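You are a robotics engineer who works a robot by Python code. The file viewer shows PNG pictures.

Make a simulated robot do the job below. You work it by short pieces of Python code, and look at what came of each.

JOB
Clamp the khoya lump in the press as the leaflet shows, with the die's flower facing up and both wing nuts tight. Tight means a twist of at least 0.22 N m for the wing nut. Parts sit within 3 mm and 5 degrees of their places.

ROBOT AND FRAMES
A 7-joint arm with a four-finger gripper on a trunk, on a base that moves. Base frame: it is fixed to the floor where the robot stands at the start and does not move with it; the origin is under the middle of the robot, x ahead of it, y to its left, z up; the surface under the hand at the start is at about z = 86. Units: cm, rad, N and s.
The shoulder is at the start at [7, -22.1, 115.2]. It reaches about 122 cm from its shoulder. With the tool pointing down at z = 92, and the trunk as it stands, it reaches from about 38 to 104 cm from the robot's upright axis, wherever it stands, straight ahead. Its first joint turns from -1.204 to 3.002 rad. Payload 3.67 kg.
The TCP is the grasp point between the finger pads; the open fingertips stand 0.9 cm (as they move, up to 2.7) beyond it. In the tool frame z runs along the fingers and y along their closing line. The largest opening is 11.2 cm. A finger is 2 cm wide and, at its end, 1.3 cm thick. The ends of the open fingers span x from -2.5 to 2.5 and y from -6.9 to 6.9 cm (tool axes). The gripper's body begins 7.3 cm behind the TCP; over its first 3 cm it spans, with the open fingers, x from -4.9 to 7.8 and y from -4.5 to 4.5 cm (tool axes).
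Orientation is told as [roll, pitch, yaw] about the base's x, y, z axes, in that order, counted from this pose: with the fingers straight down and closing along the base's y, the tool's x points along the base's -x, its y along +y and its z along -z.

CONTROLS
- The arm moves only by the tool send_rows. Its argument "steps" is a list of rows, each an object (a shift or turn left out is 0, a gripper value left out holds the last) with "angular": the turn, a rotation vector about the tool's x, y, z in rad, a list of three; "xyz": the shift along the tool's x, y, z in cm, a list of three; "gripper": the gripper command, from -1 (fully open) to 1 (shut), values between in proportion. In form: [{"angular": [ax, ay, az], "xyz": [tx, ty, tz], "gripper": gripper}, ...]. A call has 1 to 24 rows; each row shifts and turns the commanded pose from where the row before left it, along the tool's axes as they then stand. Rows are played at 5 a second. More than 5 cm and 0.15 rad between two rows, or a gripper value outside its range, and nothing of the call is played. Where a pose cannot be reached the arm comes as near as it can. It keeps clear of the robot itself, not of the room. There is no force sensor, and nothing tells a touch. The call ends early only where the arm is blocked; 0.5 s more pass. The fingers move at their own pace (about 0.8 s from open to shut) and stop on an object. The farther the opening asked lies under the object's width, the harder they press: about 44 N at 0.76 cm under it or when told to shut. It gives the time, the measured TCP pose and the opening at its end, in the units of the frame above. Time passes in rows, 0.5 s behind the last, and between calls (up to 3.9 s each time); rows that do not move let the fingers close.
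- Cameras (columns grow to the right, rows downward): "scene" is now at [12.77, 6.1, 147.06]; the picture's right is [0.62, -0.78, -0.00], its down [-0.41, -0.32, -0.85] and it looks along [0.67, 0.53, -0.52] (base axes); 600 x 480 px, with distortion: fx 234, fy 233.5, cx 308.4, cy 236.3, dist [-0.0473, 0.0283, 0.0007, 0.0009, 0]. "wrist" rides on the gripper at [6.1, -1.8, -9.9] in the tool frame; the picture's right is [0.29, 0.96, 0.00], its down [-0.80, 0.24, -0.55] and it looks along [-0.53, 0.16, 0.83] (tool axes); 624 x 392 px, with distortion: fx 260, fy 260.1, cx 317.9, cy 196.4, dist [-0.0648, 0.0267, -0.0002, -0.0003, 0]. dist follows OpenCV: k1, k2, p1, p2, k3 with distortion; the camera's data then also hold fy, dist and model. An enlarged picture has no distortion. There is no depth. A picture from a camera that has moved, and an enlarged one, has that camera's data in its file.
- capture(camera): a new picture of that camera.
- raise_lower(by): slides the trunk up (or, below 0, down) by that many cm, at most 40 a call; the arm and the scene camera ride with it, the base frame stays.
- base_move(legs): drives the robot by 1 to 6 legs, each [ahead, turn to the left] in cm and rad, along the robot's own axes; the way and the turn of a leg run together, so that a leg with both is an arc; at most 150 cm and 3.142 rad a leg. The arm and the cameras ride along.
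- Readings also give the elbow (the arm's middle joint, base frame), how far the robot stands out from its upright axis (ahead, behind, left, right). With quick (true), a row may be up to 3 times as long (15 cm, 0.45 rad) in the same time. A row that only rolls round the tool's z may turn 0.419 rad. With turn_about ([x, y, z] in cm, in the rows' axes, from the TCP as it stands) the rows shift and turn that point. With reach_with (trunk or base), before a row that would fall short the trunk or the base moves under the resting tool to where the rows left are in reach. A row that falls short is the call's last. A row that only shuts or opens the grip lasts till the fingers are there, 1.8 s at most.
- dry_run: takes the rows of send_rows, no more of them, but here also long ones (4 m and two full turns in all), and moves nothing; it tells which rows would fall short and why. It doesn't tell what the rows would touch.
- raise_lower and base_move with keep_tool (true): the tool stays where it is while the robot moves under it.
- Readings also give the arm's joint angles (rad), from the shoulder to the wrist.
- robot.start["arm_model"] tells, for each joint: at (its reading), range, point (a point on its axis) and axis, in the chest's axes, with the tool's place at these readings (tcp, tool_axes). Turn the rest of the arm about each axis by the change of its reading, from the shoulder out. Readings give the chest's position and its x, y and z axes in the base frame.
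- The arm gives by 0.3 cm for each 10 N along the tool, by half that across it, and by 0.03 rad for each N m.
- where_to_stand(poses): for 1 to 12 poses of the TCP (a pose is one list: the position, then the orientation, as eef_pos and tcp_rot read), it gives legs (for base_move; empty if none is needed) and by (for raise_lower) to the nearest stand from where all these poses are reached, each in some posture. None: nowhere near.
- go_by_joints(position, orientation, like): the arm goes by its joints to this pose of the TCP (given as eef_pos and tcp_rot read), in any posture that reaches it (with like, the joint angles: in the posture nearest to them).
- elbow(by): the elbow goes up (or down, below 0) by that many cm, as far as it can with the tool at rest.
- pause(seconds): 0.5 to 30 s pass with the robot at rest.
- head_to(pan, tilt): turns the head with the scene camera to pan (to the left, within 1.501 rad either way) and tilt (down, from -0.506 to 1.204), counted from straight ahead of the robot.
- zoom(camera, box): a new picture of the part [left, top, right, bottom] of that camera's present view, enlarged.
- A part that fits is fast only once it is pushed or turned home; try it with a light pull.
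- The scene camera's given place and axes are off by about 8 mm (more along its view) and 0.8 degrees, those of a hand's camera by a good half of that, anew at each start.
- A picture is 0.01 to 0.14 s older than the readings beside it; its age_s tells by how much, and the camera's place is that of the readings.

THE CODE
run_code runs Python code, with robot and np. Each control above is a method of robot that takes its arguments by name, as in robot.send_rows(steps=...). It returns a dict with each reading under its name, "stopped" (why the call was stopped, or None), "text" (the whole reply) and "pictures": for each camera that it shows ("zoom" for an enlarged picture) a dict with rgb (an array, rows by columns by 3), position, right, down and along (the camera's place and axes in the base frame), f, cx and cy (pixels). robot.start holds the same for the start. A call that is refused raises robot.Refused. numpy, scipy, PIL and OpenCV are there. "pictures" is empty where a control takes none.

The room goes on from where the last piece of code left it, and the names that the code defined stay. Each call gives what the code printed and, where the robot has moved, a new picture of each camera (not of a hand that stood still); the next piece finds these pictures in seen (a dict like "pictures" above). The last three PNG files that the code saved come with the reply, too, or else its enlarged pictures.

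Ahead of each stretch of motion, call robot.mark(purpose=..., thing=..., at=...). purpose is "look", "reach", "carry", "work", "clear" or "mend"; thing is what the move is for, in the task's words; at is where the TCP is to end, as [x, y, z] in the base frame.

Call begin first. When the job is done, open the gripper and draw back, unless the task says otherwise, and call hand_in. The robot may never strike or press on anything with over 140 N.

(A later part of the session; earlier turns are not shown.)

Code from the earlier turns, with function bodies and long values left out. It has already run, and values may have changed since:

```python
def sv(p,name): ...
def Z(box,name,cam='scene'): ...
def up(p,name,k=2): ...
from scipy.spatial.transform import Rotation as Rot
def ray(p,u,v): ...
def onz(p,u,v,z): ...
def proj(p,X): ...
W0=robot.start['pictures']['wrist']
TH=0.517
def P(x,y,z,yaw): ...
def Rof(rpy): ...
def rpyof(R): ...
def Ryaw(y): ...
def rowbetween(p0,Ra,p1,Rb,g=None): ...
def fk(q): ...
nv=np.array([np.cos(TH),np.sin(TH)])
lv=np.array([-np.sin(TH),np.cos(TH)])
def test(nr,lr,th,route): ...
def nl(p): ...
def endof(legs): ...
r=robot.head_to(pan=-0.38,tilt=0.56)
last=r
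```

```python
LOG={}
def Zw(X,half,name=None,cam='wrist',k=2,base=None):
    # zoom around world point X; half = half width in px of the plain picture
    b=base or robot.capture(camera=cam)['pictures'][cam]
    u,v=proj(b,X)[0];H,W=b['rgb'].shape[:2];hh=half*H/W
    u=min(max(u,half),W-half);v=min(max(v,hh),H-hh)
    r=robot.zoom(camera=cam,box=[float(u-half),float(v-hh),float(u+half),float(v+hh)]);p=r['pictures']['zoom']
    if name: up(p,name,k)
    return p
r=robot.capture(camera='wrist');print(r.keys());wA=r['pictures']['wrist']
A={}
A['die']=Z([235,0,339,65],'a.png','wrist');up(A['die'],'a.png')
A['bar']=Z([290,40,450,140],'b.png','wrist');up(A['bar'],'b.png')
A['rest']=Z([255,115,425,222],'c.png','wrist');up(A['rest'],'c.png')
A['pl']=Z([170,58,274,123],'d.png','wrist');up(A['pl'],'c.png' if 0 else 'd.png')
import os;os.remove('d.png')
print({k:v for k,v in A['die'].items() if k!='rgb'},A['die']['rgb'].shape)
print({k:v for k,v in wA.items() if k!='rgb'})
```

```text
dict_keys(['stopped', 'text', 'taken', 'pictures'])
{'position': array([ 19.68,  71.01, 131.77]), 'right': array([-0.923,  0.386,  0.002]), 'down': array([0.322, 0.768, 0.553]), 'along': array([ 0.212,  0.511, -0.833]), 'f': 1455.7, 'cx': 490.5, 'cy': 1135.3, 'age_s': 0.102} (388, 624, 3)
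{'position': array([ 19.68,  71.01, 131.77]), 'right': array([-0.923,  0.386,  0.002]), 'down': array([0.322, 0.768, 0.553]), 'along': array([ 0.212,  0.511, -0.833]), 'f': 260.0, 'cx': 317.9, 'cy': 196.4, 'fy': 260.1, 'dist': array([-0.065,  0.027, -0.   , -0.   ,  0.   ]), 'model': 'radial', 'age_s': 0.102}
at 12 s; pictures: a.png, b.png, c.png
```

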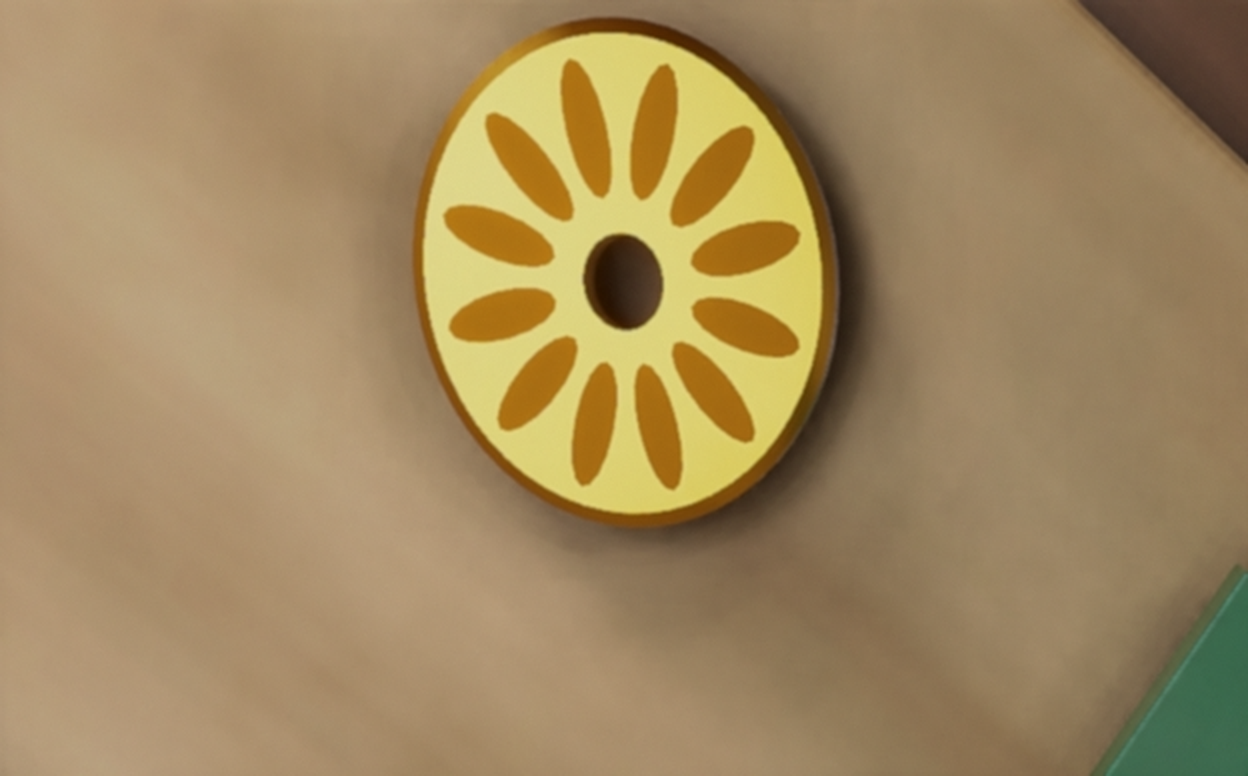

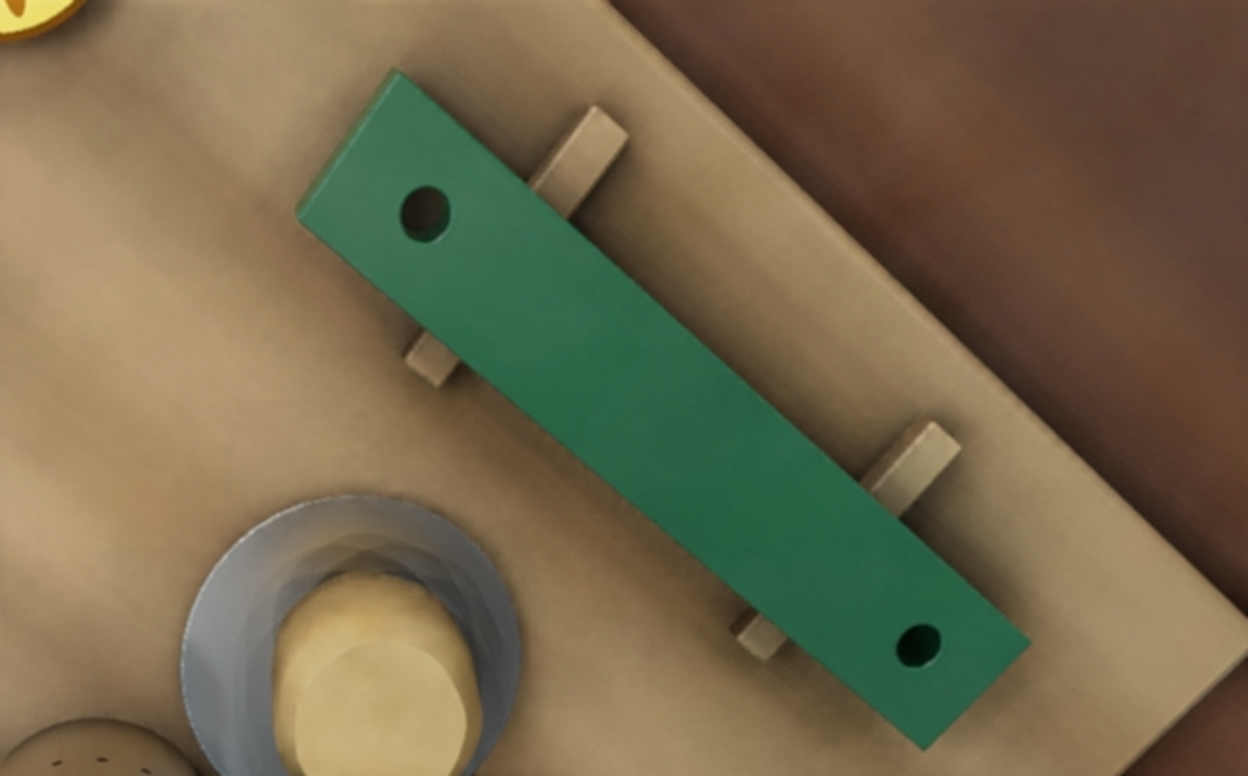

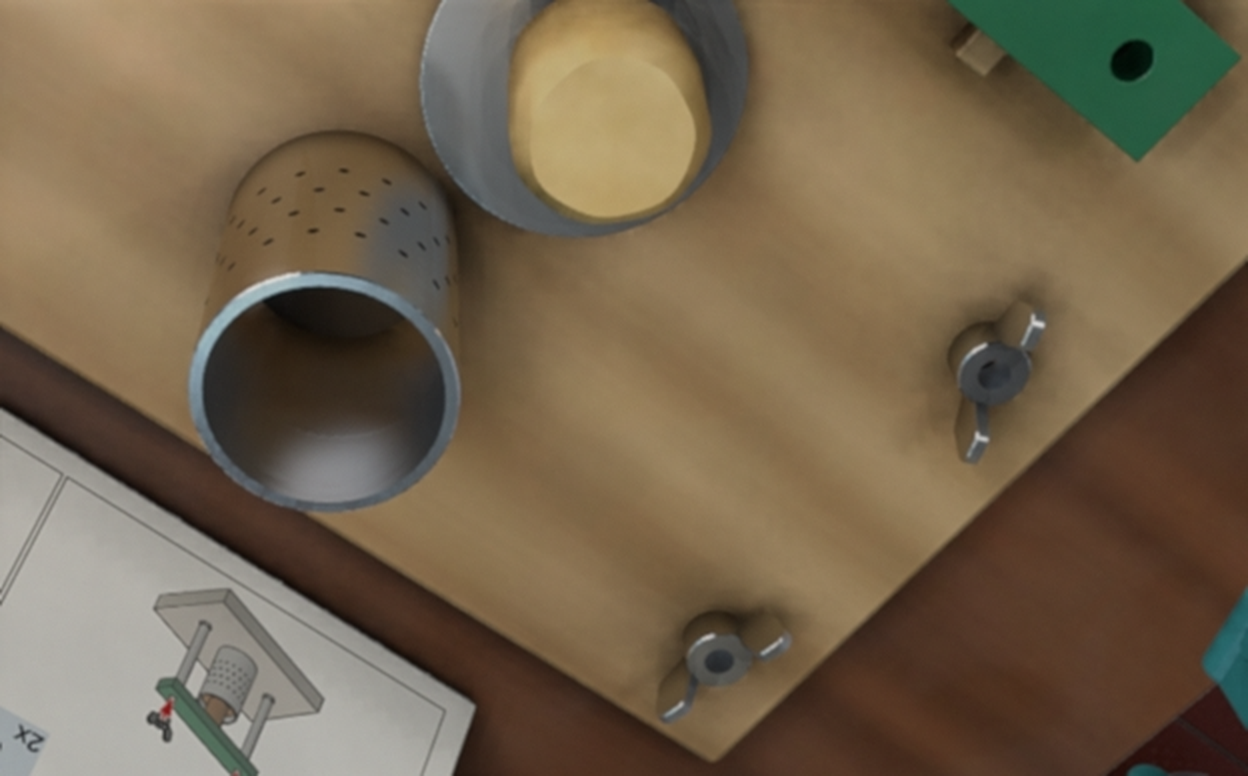

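```python
sB=robot.capture(camera='scene')['pictures']['scene']
B={}
B['l']=Z([85,285,205,381],'a.png');up(B['l'],'a.png')
B['r']=Z([160,290,260,370+4],'b.png');up(B['r'],'b.png')
B['g']=Z([50,165,190,277],'c.png');up(B['g'],'c.png')
```

```text
at 12 s; pictures: a.png, b.png, c.png
```

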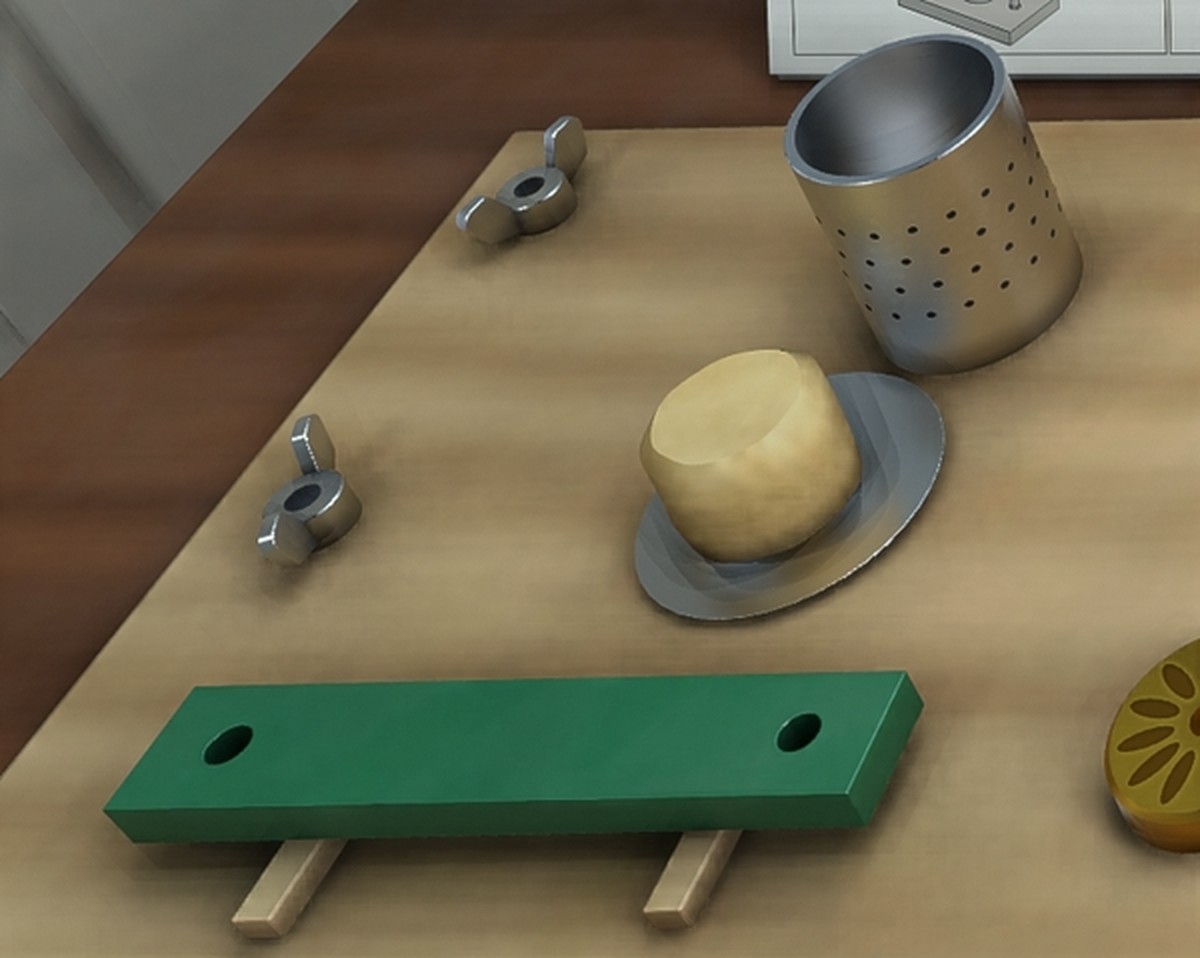

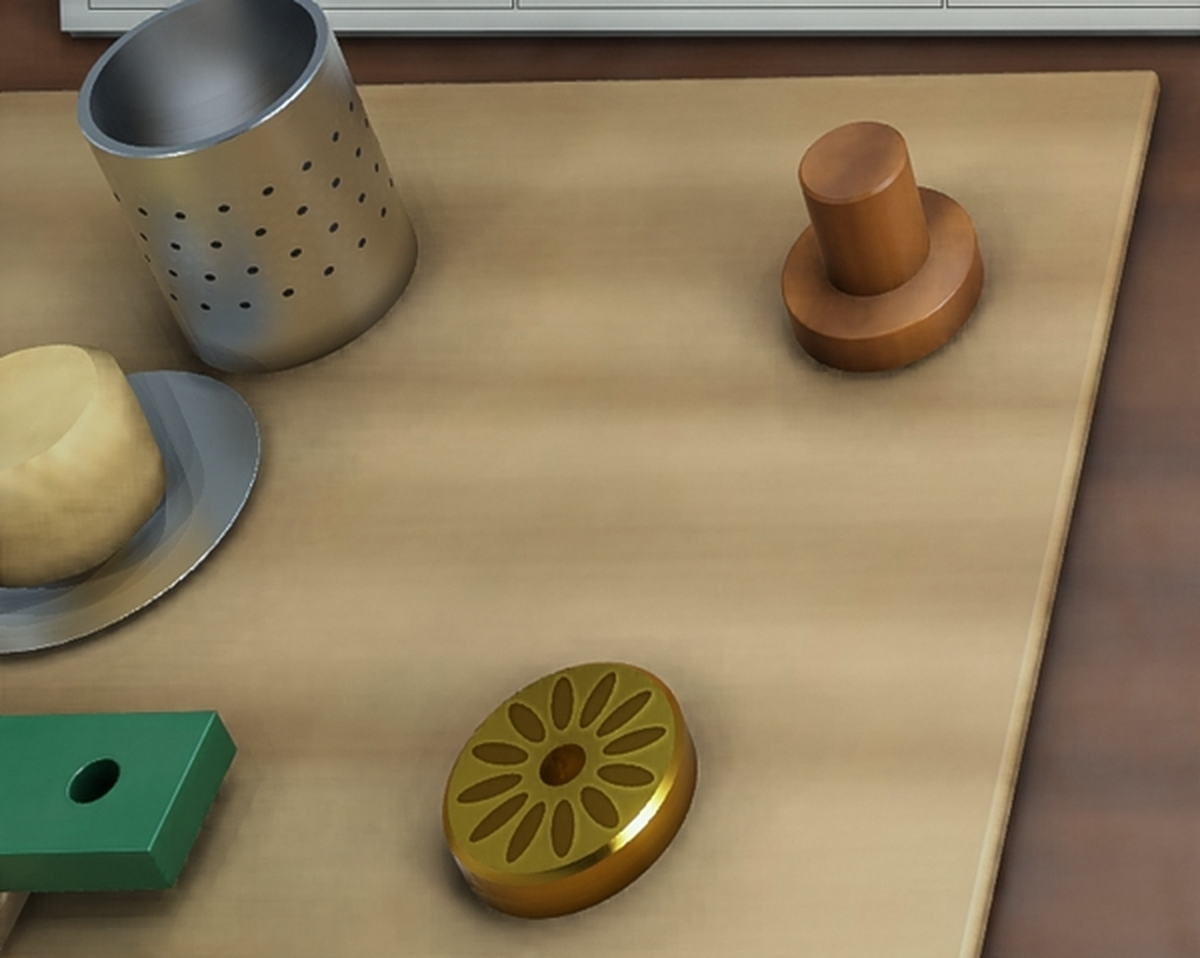

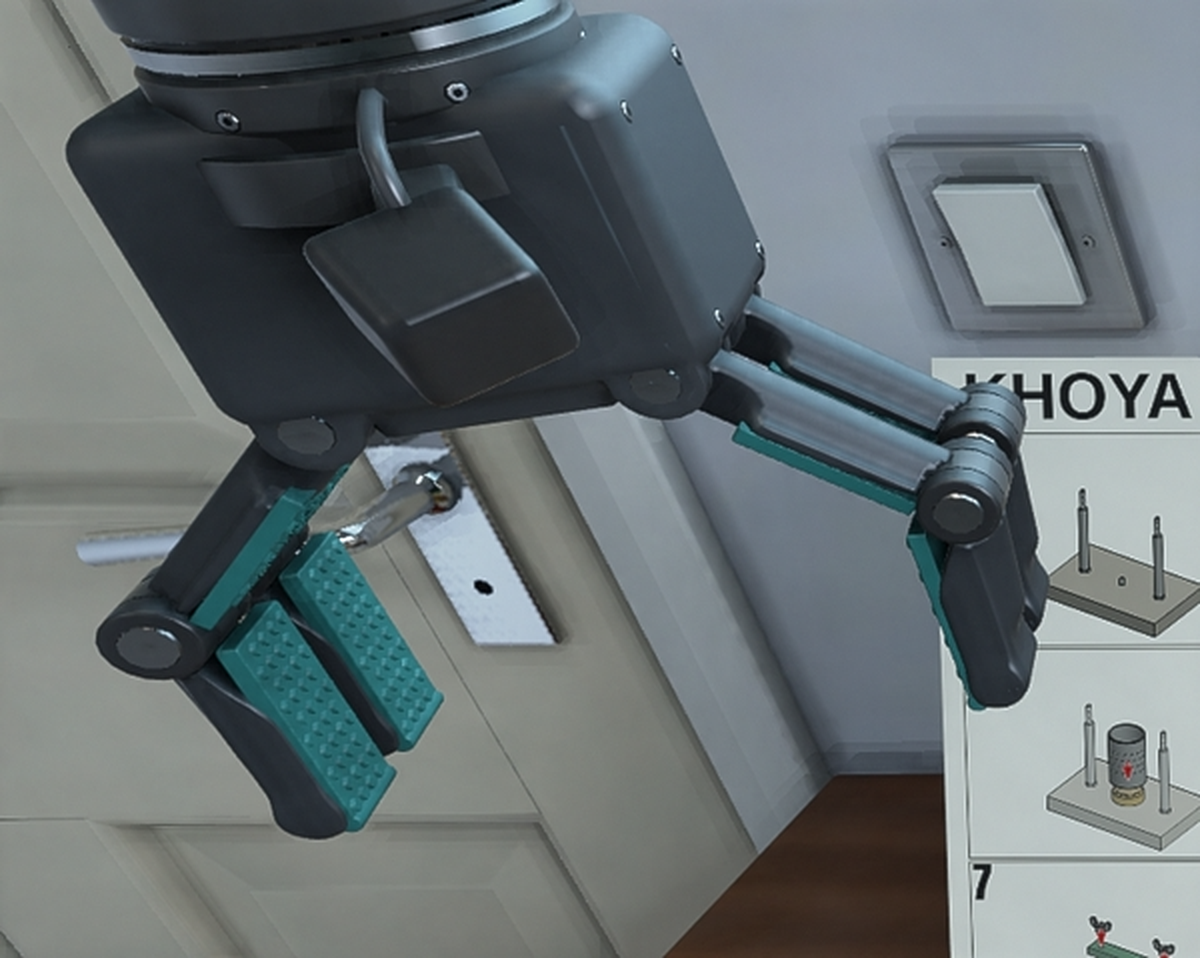

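```python
def ray2(p,u,v,k=2): return ray(p,(u+0.5)/k-0.5,(v+0.5)/k-0.5)
def tri(rays):
    M=np.zeros((3,3));b=np.zeros(3)
    for o,d in rays: Q=np.eye(3)-np.outer(d,d);M+=Q;b+=Q@o
    X=np.linalg.solve(M,b);return X,[float(np.linalg.norm(np.cross(X-o,d))) for o,d in rays]
def oz2(p,u,v,z,k=2):
    o,d=ray2(p,u,v,k);return o+d*(z-o[2])/d[2]
pts=dict(die=((A['die'],624,281),(B['r'],562,764)),h1=((A['bar'],425,213),(B['l'],799,732)),h2=((A['bar'],919,645),(B['l'],228,745)),
 sl=((A['rest'],325,391),(B['l'],895,108)),lump=((A['rest'],613,137),(B['l'],724,408)),n2=((A['rest'],994,374),(B['l'],302,497)),n1=((A['rest'],718,661),(B['l'],528,186)),bc=((A['rest'],716,762),(B['l'],514,132)))
for k,v in pts.items(): print(k,*tri([ray2(*a) for a in v]))
print('die edge',[oz2(A['die'],u,v,88) for u,v in [(414,250),(837,290),(610,17),(640,527),(585,280),(664,282)]])
print('sleeve',[oz2(A['rest'],u,v,94.5) for u,v in [(190,390),(460,395),(203,390),(446,395)]])
print('lump',[oz2(A['rest'],u,v,91) for u,v in [(509,120),(712,125)]])
pe=np.array(last['eef_pos']);Re=Rof(last['tcp_rot'])
def totool(X): return Re.T@(X-pe)
f=dict(jL=((wA,530,253),(B['g'],150,652)),jR=((wA,75,141),(B['g'],957,513)),pL=((wA,496,354),(B['g'],307,437)),pR=((wA,180,312),(B['g'],655,384)),tipL=((wA,440,176),(B['g'],360,828)),tipL2=((wA,396,247),(B['g'],442,697)))
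for k,(a,b) in f.items():
    X,e=tri([ray(*a),ray2(*b)]);print(k,totool(X),e)
```

```text
die [23.338 68.895 90.014] [0.02042209402603205, 0.020422094026031373]
h1 [17.883 76.839 91.125] [0.044114114762035944, 0.04411411476202942]
h2 [10.899 88.615 91.418] [0.1402122905067329, 0.14021229050674006]
sl [29.156 86.207 97.788] [0.13816560778991507, 0.138165607789915]
lump [21.965 84.964 93.709] [0.01837513580858027, 0.018375135808597773]
n2 [15.511 95.326 90.821] [0.10085840590634794, 0.10085840590633743]
n1 [ 24.499 100.301  91.632] [0.01920915629868783, 0.019209156298682466]
bc [ 25.832 104.289  90.675] [0.08568751804526885, 0.08568751804526054]
die edge [array([25.745, 67.516, 88.   ]), array([21.093, 69.903, 88.   ]), array([22.484, 66.407, 88.   ]), array([24.479, 71.229, 88.   ]), array([23.936, 68.604, 88.   ]), array([23.041, 69.   , 88.   ])]
sleeve [array([32.703, 86.513, 94.5  ]), array([27.167, 88.969, 94.5  ]), array([32.435, 86.626, 94.5  ]), array([27.457, 88.847, 94.5  ])]
lump [array([24.171, 84.674, 91.   ]), array([19.99, 86.55, 91.  ])]
jL [ 2.149  6.828 -4.306] [0.34488925862549813, 0.34488925862550635]
jR [ 2.365 -6.61  -4.655] [0.2420582758835195, 0.24205827588350917]
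pL [ 2.024  2.971 -7.965] [0.4072523512182565, 0.40725235121824677]
pR [ 2.797 -2.682 -8.441] [0.32748787858884065, 0.3274878785888186]
tipL [2.288 5.294 0.099] [0.28344439756561735, 0.28344439756562295]
tipL2 [-1.759  4.858 -0.491] [0.21747360785361428, 0.21747360785360412]
at 12 s; pictures: none, as the robot has not moved
```

```python
F={}
F['R']=Z([60,92,270,224+20],'a.png','wrist');up(F['R'],'a.png')
F['L']=Z([340,168,590,325],'b.png','wrist');up(F['L'],'b.png')
CT=Re.T@(wA['position']-pe);CR=Re.T@np.stack([wA['right'],wA['down'],wA['along']],1);print(CT,CR)
for y in (-5.6,5.6):
    for x in (2.5,0.5,-0.5,-2.5):
        X=pe+Re@np.array([x,y,0.9]);print(x,y,proj(F['R' if y<0 else 'L'],X)*2+0.5)
```

```text
[ 6.05  -1.852 -9.88 ] [[ 0.288 -0.798 -0.53 ]
 [ 0.958  0.239  0.16 ]
 [-0.002 -0.553  0.833]]
2.5 -5.6 [[824.731  31.406]]
0.5 -5.6 [[813.702 258.601]]
-0.5 -5.6 [[808.928 356.96 ]]
-2.5 -5.6 [[800.554 529.454]]
2.5 5.6 [[522.891   1.737]]
0.5 5.6 [[418.037 163.467]]
-0.5 5.6 [[371.717 234.913]]
-2.5 5.6 [[289.09  362.362]]
at 12 s; pictures: a.png, b.png
```

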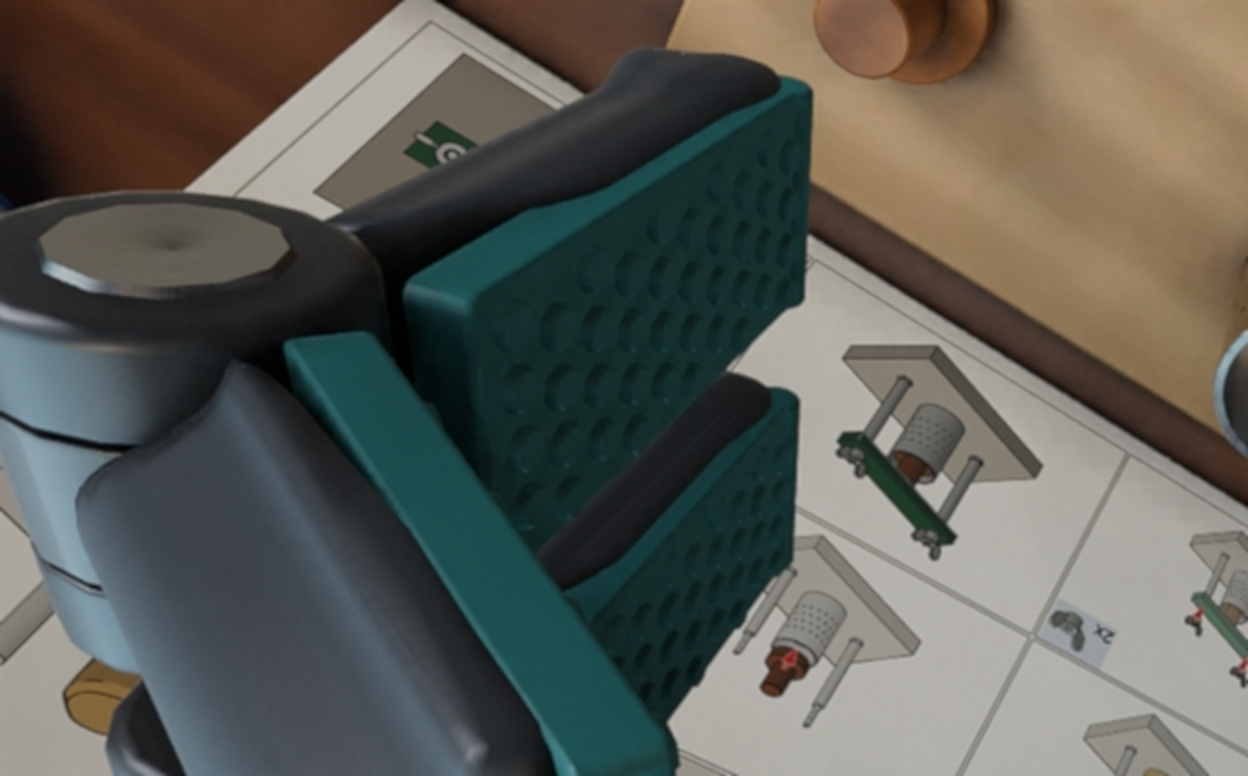

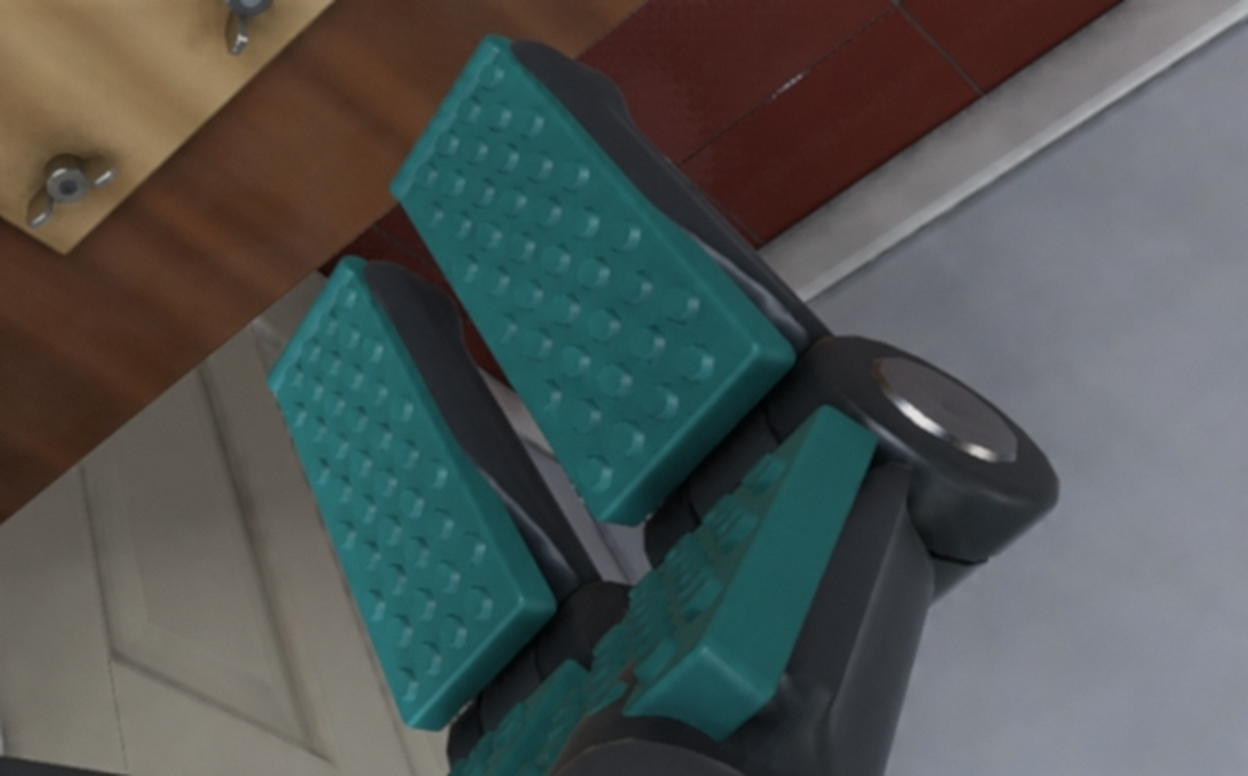

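```python
FOBS=[(F['R'],811,86,(1,1,-1,0)),(F['R'],804,303,(1,0,-1,0)),(F['R'],799,394,(-1,0,-1,0)),(F['R'],793,562,(-1,1,-1,0)),
      (F['L'],488,35,(1,1,1,0)),(F['L'],390,190,(1,0,1,0)),(F['L'],343,257,(-1,0,1,0)),(F['L'],267,383,(-1,1,1,0)),
      (F['R'],470,305,(1,1,-1,1)),(F['L'],753,350,(1,1,1,1)),(F['L'],598,520,(1,0,1,1)),(F['L'],408,727,(-1,1,1,1))]
def G(gap): return float(np.clip(1-2*gap/11.2,-1,1))
def ext(g): return 2.7-5.5+np.sqrt(5.5**2-((g-3.1)/2)**2)
STATE=dict(gap=11.2)
def cur(): return np.array(last['eef_pos'],float),np.array(last['tcp_rot'],float)
def show(r):
    print('t',r['clock'],'pos',r['eef_pos'],'rot',r['tcp_rot'],'gap',r['finger_gap'],'q',r['joint angles'],'elbow',r['elbow'],'trunk',r['trunk travel left (down, up)'],'stopped',r['stopped'])
def plan(wps,vmax=4.6,wmax=0.14,rad=6,acc=1.6,gap=None,gspan=(0,1),start=None):
    # wps: list of (x,y,z,yaw) ; rounded corners, eased speed
    p0,e0=cur() if start is None else start
    W=[np.r_[p0,e0]]
    for w in wps:
        e=np.array([0,0,w[3]],float) if len(w)==4 else np.array(w[3:],float)
        e[2]=e[2]+2*np.pi*np.round((W[-1][5]-e[2])/(2*np.pi)) if abs(e[2]-W[-1][5])>np.pi+0.3 else e[2]
        W.append(np.r_[w[:3],e])
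    pts=[W[0]]
    for i in range(1,len(W)-1):
        a,b,c=W[i-1],W[i],W[i+1];la=np.linalg.norm((b-a)[:3]);lc=np.linalg.norm((c-b)[:3])
        s=b+(a-b)*min(rad/max(la,1e-6),0.5);e=b+(c-b)*min(rad/max(lc,1e-6),0.5)
        for t in np.linspace(0,1,15): pts.append((1-t)**2*s+2*t*(1-t)*b+t*t*e)
    pts.append(W[-1]);pts=np.array(pts);d=np.diff(pts,axis=0)
    ds=np.maximum(np.linalg.norm(d[:,:3],axis=1)/vmax,np.linalg.norm(d[:,3:],axis=1)/wmax)+1e-9
    S=np.r_[0,np.cumsum(ds)];L=S[-1];a=min(acc/vmax,1.0)
    for n in range(1,200):
        v=np.minimum(1,np.minimum(a*(np.arange(n)+1),a*(n-np.arange(n))))
        if v.sum()>=L: break
    s=np.cumsum(v)*L/v.sum()
    Q=np.stack([np.interp(s,S,pts[:,j]) for j in range(6)],1)
    rows=[];p,R=p0,Rof(e0)
    for i,q in enumerate(Q):
        g=None
        if gap is not None:
            f=np.clip(((i+1)/n-gspan[0])/(gspan[1]-gspan[0]),0,1)
            if f>0: g=G(STATE['gap']+(gap-STATE['gap'])*f)
        Rn=Rof(q[3:]);rows.append(rowbetween(p,R,q[:3],Rn,g));p,R=q[:3],Rn
    return rows
def send(rows,quiet=False,**kw):
    global last
    for i in range(0,len(rows),24):
        r=robot.send_rows(steps=rows[i:i+24],**kw);last=r
        for x in rows[i:i+24]:
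            if 'gripper' in x: STATE['gap']=(1-x['gripper'])*5.6
        if not quiet: show(r)
        if r['stopped']: print(r['text']);break
    return r
def go(wps,**kw):
    rows=plan(wps,**kw);print(len(rows),'rows');return send(rows)
robot.mark(purpose='reach',thing='die',at=[23.5,69.5,101])
r=go([(23.5,69.5,101,TH)],gap=7.6)
print(r['text'])
```

```text
7 rows
t 13.4 pos [23.46, 69.56, 100.85] rot [0.0, 0.002, 0.518] gap 7.61 q [2.724, -0.204, 0.538, 2.07, -0.08, -0.614, 0.998] elbow [21.68, 39.22, 160.18] trunk [-60.0, 24.0] stopped None
clock: 13.4
eef_pos: [23.46, 69.56, 100.85]
tcp_rot: [0.0, 0.002, 0.518]
finger_gap: 7.61
joint angles: [2.724, -0.204, 0.538, 2.07, -0.08, -0.614, 0.998]
elbow: [21.68, 39.22, 160.18]
joints allow a turn about the tool's z of: [0.175, -4.887]
trunk travel left (down, up): [-60.0, 24.0]
robot x, y, heading: [-5.15, 21.92, 0.884]
stands out: [62.2, 28.0, 30.0, 30.1]
chest position: [-5.04, 21.76, 115.23]
chest axes: [[0.6351, 0.7724, -0.0001], [-0.7724, 0.6351, 0.0002], [0.0002, -0.0001, 1.0]]
head pan, tilt: [-0.382, 0.56]
at 13 s; pictures: scene, wrist
```

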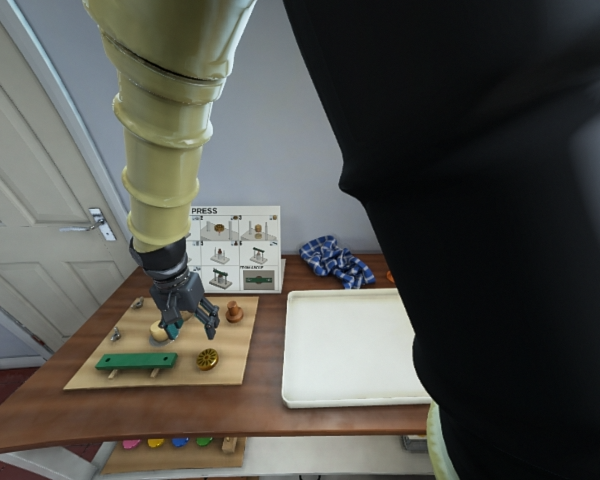

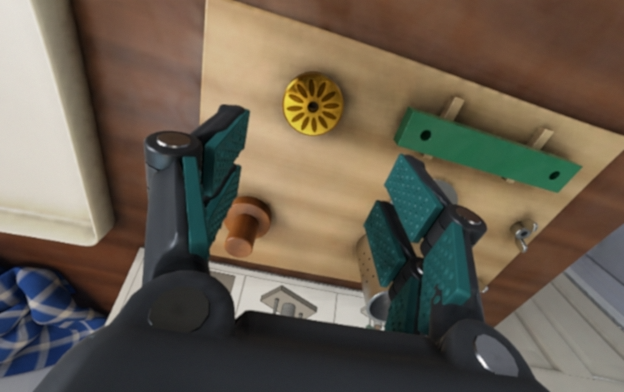

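```python
C={}
C['die']=Z([258,68,368,137],'a.png','wrist');up(C['die'],'a.png')
C['bar']=Z([385,85,624,235+20],'b.png','wrist');up(C['bar'],'b.png')
C['pl']=Z([170,170,320,264],'c.png','wrist');up(C['pl'],'c.png')
wC=seen['wrist'];poseC=cur()
```

```text
at 13 s; pictures: a.png, b.png, c.png
```

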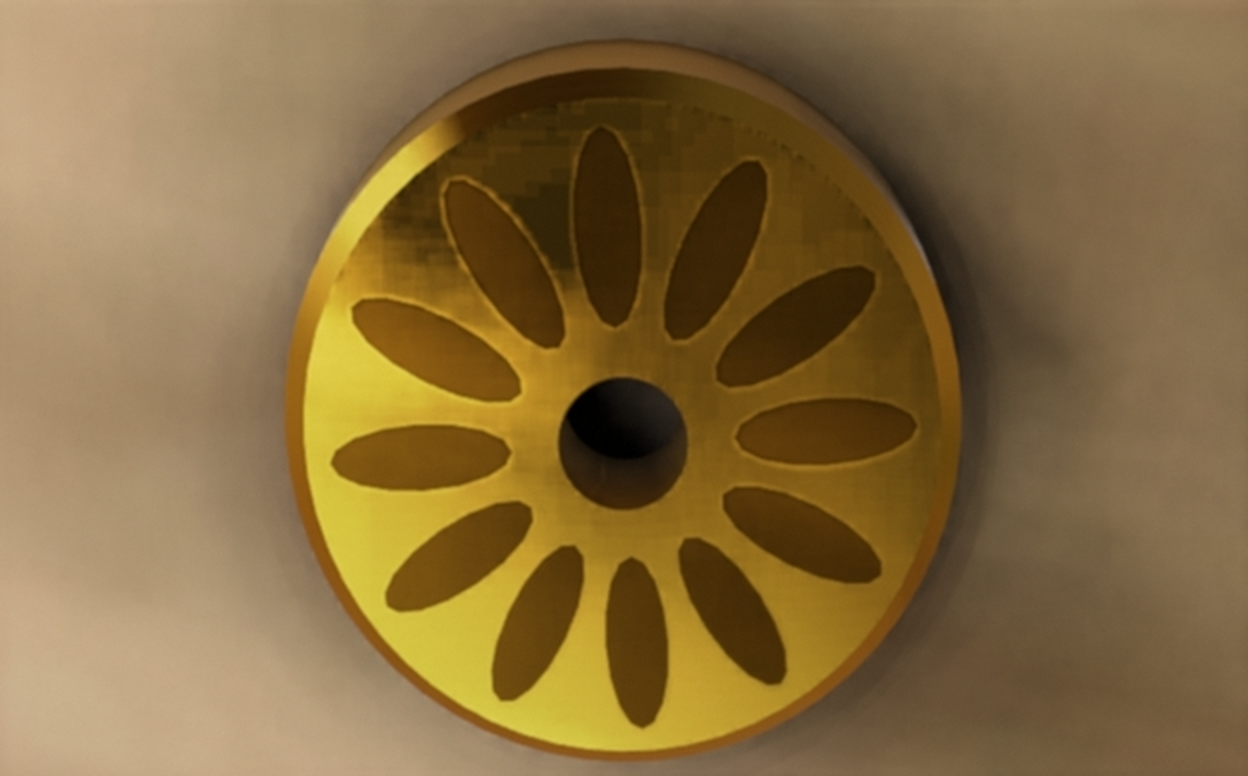

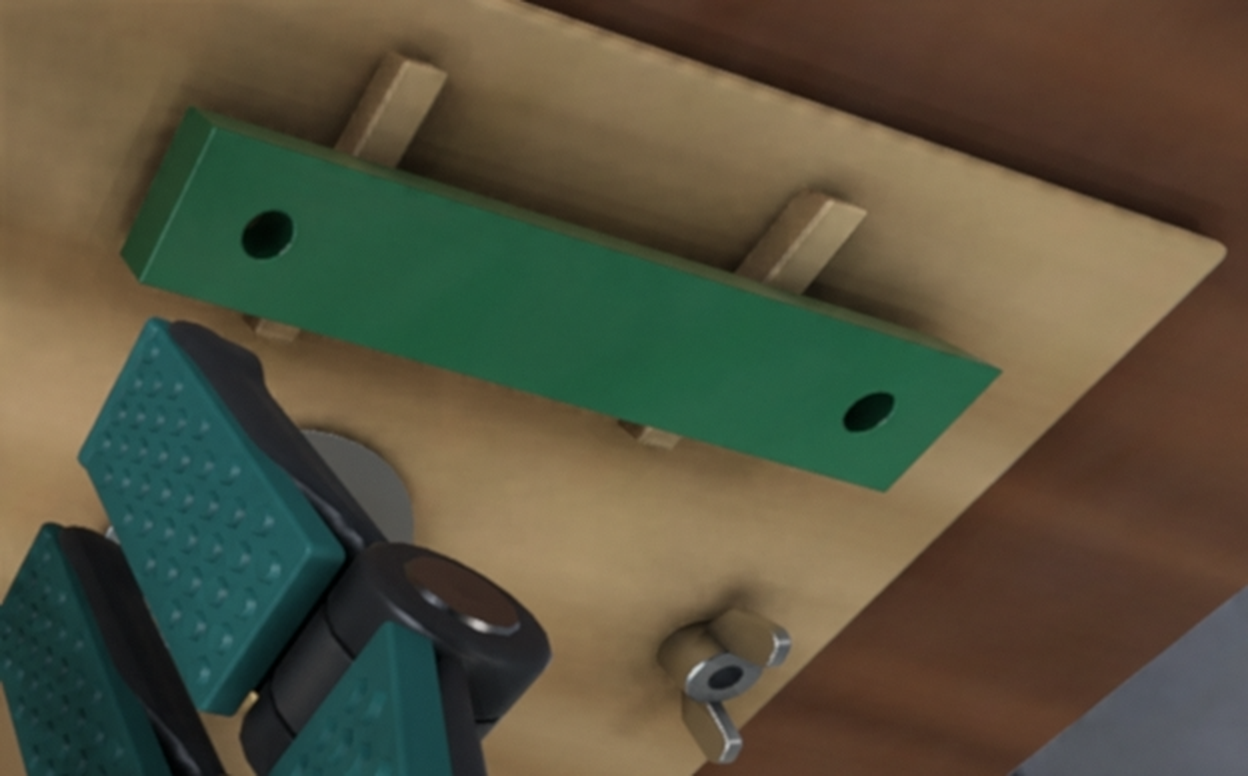

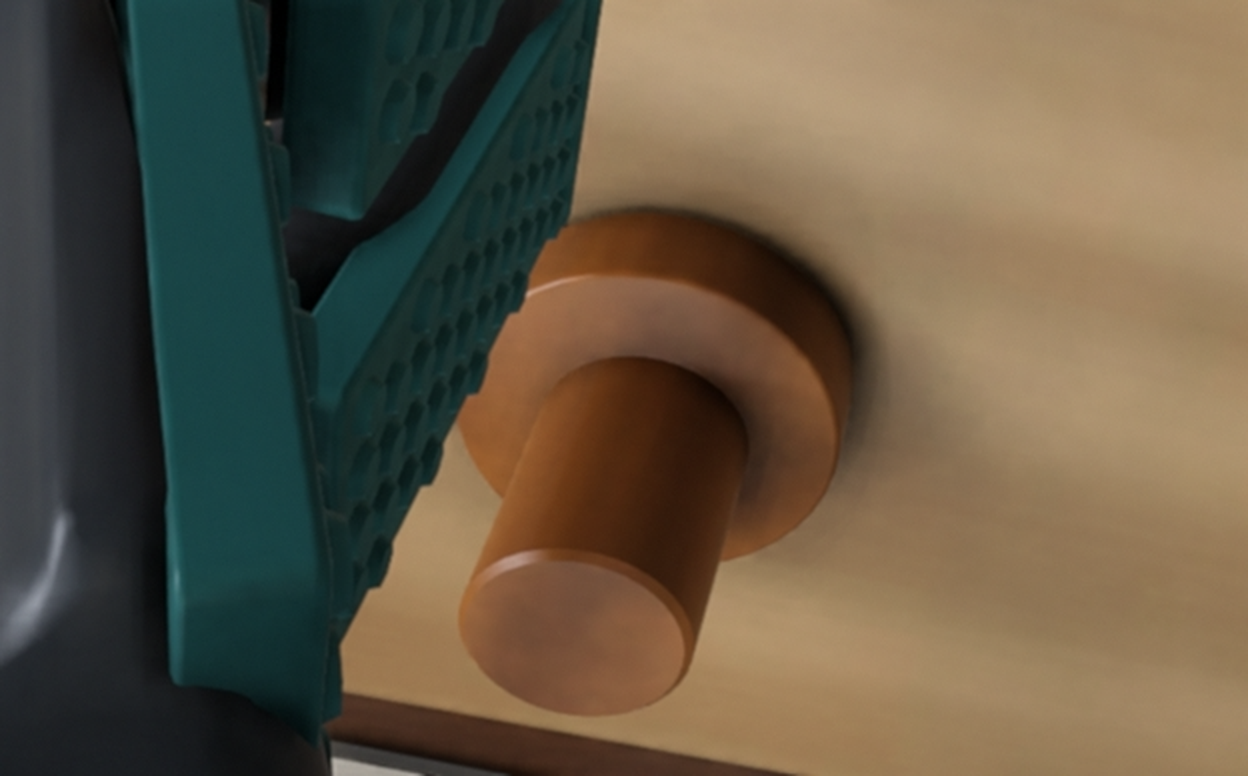

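```python
from scipy.optimize import least_squares
def camR(p):
    M=np.stack([p['right'],p['down'],p['along']],1);U,_,Vt=np.linalg.svd(M);return U@Vt
ms=[]
for w,(pp,ee) in [(W0,(np.array(robot.start['eef_pos']),robot.start['tcp_rot'])),(wA,(pe,rpyof(Re))),(wC,poseC)]:
    Rt=Rof(ee);ms.append((Rt.T@(w['position']-pp),Rt.T@camR(w)));print(ms[-1][0],Rot.from_matrix(ms[-1][1]).as_rotvec().round(4).tolist())
CT=np.mean([m[0] for m in ms],0);CR=Rot.from_matrix([m[1] for m in ms]).mean().as_matrix()
HE=np.zeros(6)
def toolof(p):
    Rt=camR(p)@CR.T;return p['position']-Rt@CT,Rt
def cor(p,he=None,dv=None):
    he=HE if he is None else he
    pt,Rt=toolof(p)
    if dv is not None: pt=pt+dv[:3];Rt=Rot.from_rotvec(dv[3:]).as_matrix()@Rt
    Rc=Rt@Rot.from_rotvec(he[3:]).as_matrix()@CR
    q=dict(p);q.update(position=pt+Rt@(CT+he[:3]),right=Rc[:,0],down=Rc[:,1],along=Rc[:,2]);return q
def pj2(p,X): return (proj(p,X)+0.5)*2-0.5
OBS=[] # (view, picture, u, v, name)
def ob(view,p,**k):
    for n,(u,v) in k.items(): OBS.append((view,p,u,v,n))
ob('A',A['die'],die=(624,281.5))
ob('C',C['die'],die=(623,443))
ob('A',A['bar'],bar_h1=(425,213.5),bar_h2=(918.5,645.5),bar_c1=(398,71),bar_c2=(299,217),bar_c3=(1031,643),bar_c4=(926,750))
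ob('C',C['bar'],bar_h1=(267.5,234.5),bar_h2=(869,412),bar_c1=(213,126),bar_c2=(140,281),bar_c3=(1001,371),bar_c4=(885,492),n2=(725,677))
ob('A',A['rest'],n2=(994,374))
pa=[(571,60),(668,65),(751,127),(799,233),(797,349),(752,441),(675,489),(583,485),(500,428),(449,330),(445,212),(488,114)]
pc=[(601,126),(760,161),(874,272),(917,425),(881,577),(782,683),(643,727),(499,699),(386,603),(331,463),(352,307),(449,181)]
def ang(p,c,q): d=oz2(p,*q,88)-oz2(p,*c,88);return np.arctan2(d[1],d[0])
aa=np.array([ang(A['die'],(624,281),q) for q in pa]);ac=np.array([ang(C['die'],(623,443),q) for q in pc])
for i in range(12):
    d=np.angle(np.exp(1j*(ac-aa[i])));j=np.argmin(abs(d))
    ob('A',A['die'],**{'die_%d'%i:pa[i]});ob('C',C['die'],**{'die_%d'%i:pc[j]})
def bundle(verbose=True,groups=('die','bar')):
    global HE,PT,DV,FP
    names=sorted({o[4] for o in OBS});views=sorted({o[0] for o in OBS})
    X0=[]
    for n in names:
        rs=[ray2(cor(o[1]),o[2],o[3]) for o in OBS if o[4]==n];X0.append(tri(rs)[0])
    nn=len(names);nvw=len(views)
    pics={}
    for i,o in enumerate(OBS): pics.setdefault(id(o[1]),[]).append(i)
    def res(x):
        he=x[:6];fp=x[6:10];X=x[10:10+3*nn].reshape(-1,3);dv=x[10+3*nn:].reshape(-1,6);out=[]
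        for ids in pics.values():
            o=OBS[ids[0]];p=cor(o[1],he,dv[views.index(o[0])])
            uv=pj2(p,X[[names.index(OBS[i][4]) for i in ids]]);out+=list(((uv-np.array([OBS[i][2:4] for i in ids]))/1.5).ravel())
        nobs=len(out)
        for p,u,v,(sx,outer,sy,base) in FOBS:
            pt,Rt=toolof(p);Xt=np.array([sx*((2.5-fp[0]) if outer else (0.5+fp[0])),sy*(5.6+fp[1]),0.9+fp[2]-base*(3.6+fp[3])])
            out+=list((pj2(cor(p,he),pt+Rt@Xt)[0]-(u,v))/4)
        out+=list(he[:3]/0.4)+list(he[3:]/0.008)+list(fp/np.array([0.1,0.08,0.06,1]))+list((dv[:,:3]/0.03).ravel())+list((dv[:,3:]/0.0012).ravel())
        for g in groups:
            z=np.array([X[i,2] for i,n in enumerate(names) if n==g or n.startswith(g+'_')])
            if len(z)>1: out+=list((z-z.mean())/0.02)
        return np.array(out)
    s=least_squares(res,np.r_[HE,np.zeros(4),np.ravel(X0),np.zeros(6*nvw)],loss='soft_l1',x_scale='jac')
    x=s.x;HE=x[:6].copy();FP=x[6:10];PT={n:x[10+3*i:13+3*i] for i,n in enumerate(names)};DV=dict(zip(views,x[10+3*nn:].reshape(-1,6)))
    sd=np.sqrt(np.diag(np.linalg.pinv(s.jac.T@s.jac)))
    if verbose:
        print('HE',HE.round(4).tolist(),'sd',sd[:6].round(4).tolist(),'fp',FP)
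        rr=res(x);print('rms obs',np.sqrt(np.mean(rr[:2*len(OBS)]**2))*1.5,'fingers',rr[2*len(OBS):2*len(OBS)+2*len(FOBS)].round(1)*4)
        for i,n in enumerate(names):
            if not n.split('_')[-1].isdigit(): print(n,PT[n],sd[10+3*i:13+3*i])
        for v in views: print(v,DV[v].round(4).tolist())
bundle()
```

```text
[ 6.197 -1.712 -9.968] [-0.5029, -0.3746, 1.2387]
[ 6.05  -1.852 -9.88 ] [-0.5045, -0.3732, 1.2403]
[ 6.007 -1.882 -9.898] [-0.5035, -0.3738, 1.2389]
HE [0.4031, -0.0233, -0.0418, -0.0077, 0.0015, 0.0033] sd [0.0616, 0.0576, 0.1186, 0.0025, 0.0026, 0.0031] fp [0.018 0.038 0.001 0.928]
rms obs 0.7125931588728779 fingers [ -0.8  -1.6  -2.4  -4.8  -1.6   2.   -2.4  -2.4   1.6  -1.2   2.   -3.2   3.6   1.2   2.4  -3.6  17.6   3.2   1.2  -2.8  -8.    6.  -10.    8.4]
bar_c1 [17.031 74.433 89.498] [0.076 0.078 0.174]
bar_c2 [19.694 76.022 89.5  ] [0.082 0.08  0.174]
bar_c3 [ 7.844 90.238 89.495] [0.112 0.114 0.175]
bar_c4 [10.513 91.805 89.497] [0.114 0.117 0.175]
bar_h1 [17.379 76.933 89.5  ] [0.081 0.082 0.174]
bar_h2 [10.156 89.33  89.5  ] [0.107 0.111 0.175]
die [22.922 68.671 88.764] [0.079 0.069 0.179]
n2 [14.901 96.737 88.278] [0.128 0.151 0.21 ]
A [0.0101, 0.0064, -0.0021, 0.0001, -0.0007, -0.0001]
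C [-0.0101, -0.0064, 0.0021, 0.0003, 0.0004, 0.0003]
at 13 s; pictures: none, as the robot has not moved
```

```python
def z_for_r(p,u,v,c,r):
    # heights at which the ray crosses the upright cylinder (c,r)
    o,d=ray2(p,u,v);a=d[:2]@d[:2];b=2*d[:2]@(o[:2]-c[:2]);cc=(o[:2]-c[:2])@(o[:2]-c[:2])-r*r
    D=b*b-4*a*cc
    if D<0: return None
    return [o[2]+t*d[2] for t in ((-b-np.sqrt(D))/(2*a),(-b+np.sqrt(D))/(2*a))]
pC=cor(C['die'],dv=DV['C']);dc=PT['die']
for n,(u,v,z) in dict(holeL=(559,443,0),holeR=(688,443,0),inL=(303,420,0),inR=(941,420,0),outL=(285,420,-.13),outR=(962,420,-.13)).items():
    print(n,np.linalg.norm((oz2(pC,u,v,dc[2]+z)-dc)[:2]))
print('hole bottom',z_for_r(pC,625,459,dc,0.475),'rim',z_for_r(pC,623,40,dc,2.5),z_for_r(pC,623,68,dc,2.5))
# scene camera correction for this head pose
SOBS=[(B['r'],562,764,'die'),(B['l'],799,732,'bar_h1'),(B['l'],228,745,'bar_h2'),(B['l'],302,497,'n2'),(B['l'],849,794,'bar_c1'),(B['l'],905,671,'bar_c2'),(B['l'],103,811,'bar_c3'),(B['l'],195,687,'bar_c4')]
def scor(p,s=None):
    s=SC if s is None else s
    Rc=camR(p);Rn=Rc@Rot.from_rotvec(s[3:]).as_matrix();q=dict(p);q.update(position=p['position']+Rc@s[:3],right=Rn[:,0],down=Rn[:,1],along=Rn[:,2]);return q
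def fitscene():
    global SC
    def res(s): return np.r_[np.concatenate([(pj2(scor(p,s),PT[n] if isinstance(n,str) else n)[0]-(u,v))/2 for p,u,v,n in SOBS]),s[:3]/0.9,s[3:]/0.014]
    r=least_squares(res,np.zeros(6));SC=r.x;print('SC',SC,(r.fun[:-6]*2).round(1))
fitscene()
pB=scor(B['r'])
print('die side',z_for_r(pB,600,902,dc,2.5),z_for_r(pB,540,918,dc,2.5),z_for_r(pB,570,868,dc,2.5))
print('bar bottom',tri([ray2(scor(B['l']),869,825),(PT['bar_c1'],np.array([0,0,1.]))]),tri([ray2(cor(C['bar']),121,254),(PT['bar_c2'],np.array([0,0,1.]))]))
print('board corner',tri([ray2(scor(B['l']),514,132),ray2(cor(A['rest']),716,762)]))
print(np.linalg.norm(PT['bar_h1']-PT['bar_h2']),np.linalg.norm(PT['bar_c1']-PT['bar_c2']),np.linalg.norm(PT['bar_c1']-PT['bar_c3']))
```

```text
holeL 0.48522606180905714
holeR 0.4893873476772935
inL 2.4111261733600204
inR 2.400126202633809
outL 2.5601752596166385
outR 2.5698904131734617
hole bottom [np.float64(91.01690280911475), np.float64(87.40043378167974)] rim [np.float64(86.78124308387156), np.float64(48.992343868033394)] [np.float64(88.17596965717063), np.float64(52.558717456214175)]
SC [ 0.55   0.255  0.4   -0.014 -0.007 -0.002] [-0.4 -1.2  0.9  1.1 -0.3  0.2 -0.   1.   0.  -0.4  0.6  1.8  0.4 -2.1 -1.   0.1]
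die side [np.float64(86.99597998922943), np.float64(79.52548806849799)] [np.float64(86.9633297800686), np.float64(81.3012522555614)] [np.float64(88.64937857867352), np.float64(81.57551671308188)]
bar bottom (array([17.037, 74.432, 88.004]), [0.005678762326679904, 0.005678762326670911]) (array([19.709, 76.021, 88.067]), [0.015562437856610472, 0.015562437856617074])
board corner (array([ 25.934, 107.279,  86.932]), [0.03745980698219677, 0.03745980698220526])
14.348003680740794 3.1003201113141117 18.280960188043633
at 13 s; pictures: none, as the robot has not moved
```

```python
HIST=[]
def note(tag):
    w=robot.capture(camera='wrist')['pictures']['wrist'];pt,Rt=toolof(w);q=last['joint angles'];f,Rf,_=fk(q)
    Cx=np.array(last['chest axes']).T;f=np.array(last['chest position'])+Cx@f
    HIST.append(dict(tag=tag,eef=np.array(last['eef_pos']),cam=pt,fk=f,rot=np.array(last['tcp_rot']),crot=rpyof(Rt),frot=rpyof(Cx@Rf),q=q))
    h=HIST[-1];print(tag,'eef',h['eef'],'cam',pt,'fk',f,'rot',h['rot'],h['crot'].round(4).tolist(),h['frot'].round(4).tolist());return w
note('C')
robot.mark(purpose='reach',thing='die',at=[22.92,68.67,90.25])
r=go([(22.92,68.67,94,TH),(22.92,68.67,90.3,TH)],gap=7.0,vmax=3,acc=1.0)
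wD=note('D')
D={};D['die']=Zw(PT['die'],110,'a.png',base=cor(wD))
D['s']=Zw(PT['die']+[0,0,1],50,'b.png',cam='scene')
```

```text
C eef [ 23.46  69.56 100.85] cam [ 23.559  69.54  100.832] fk [ 23.518  69.552 100.871] rot [0.    0.002 0.518] [-0.0002, 0.0021, 0.5184] [0.0011, 0.0026, 0.52]
6 rows
t 15.3 pos [22.97, 68.61, 90.22] rot [-0.003, -0.003, 0.518] gap 7.06 q [2.548, -0.244, 0.529, 2.107, -0.279, -0.421, 1.189] elbow [24.61, 46.08, 154.84] trunk [-60.0, 24.0] stopped None
D eef [22.97 68.61 90.22] cam [22.944 68.678 90.299] fk [22.936 68.587 90.35 ] rot [-0.003 -0.003  0.518] [-0.0026, -0.0048, 0.5173] [-0.002, -0.0027, 0.5177]
at 15 s; pictures: scene, wrist, a.png, b.png
```

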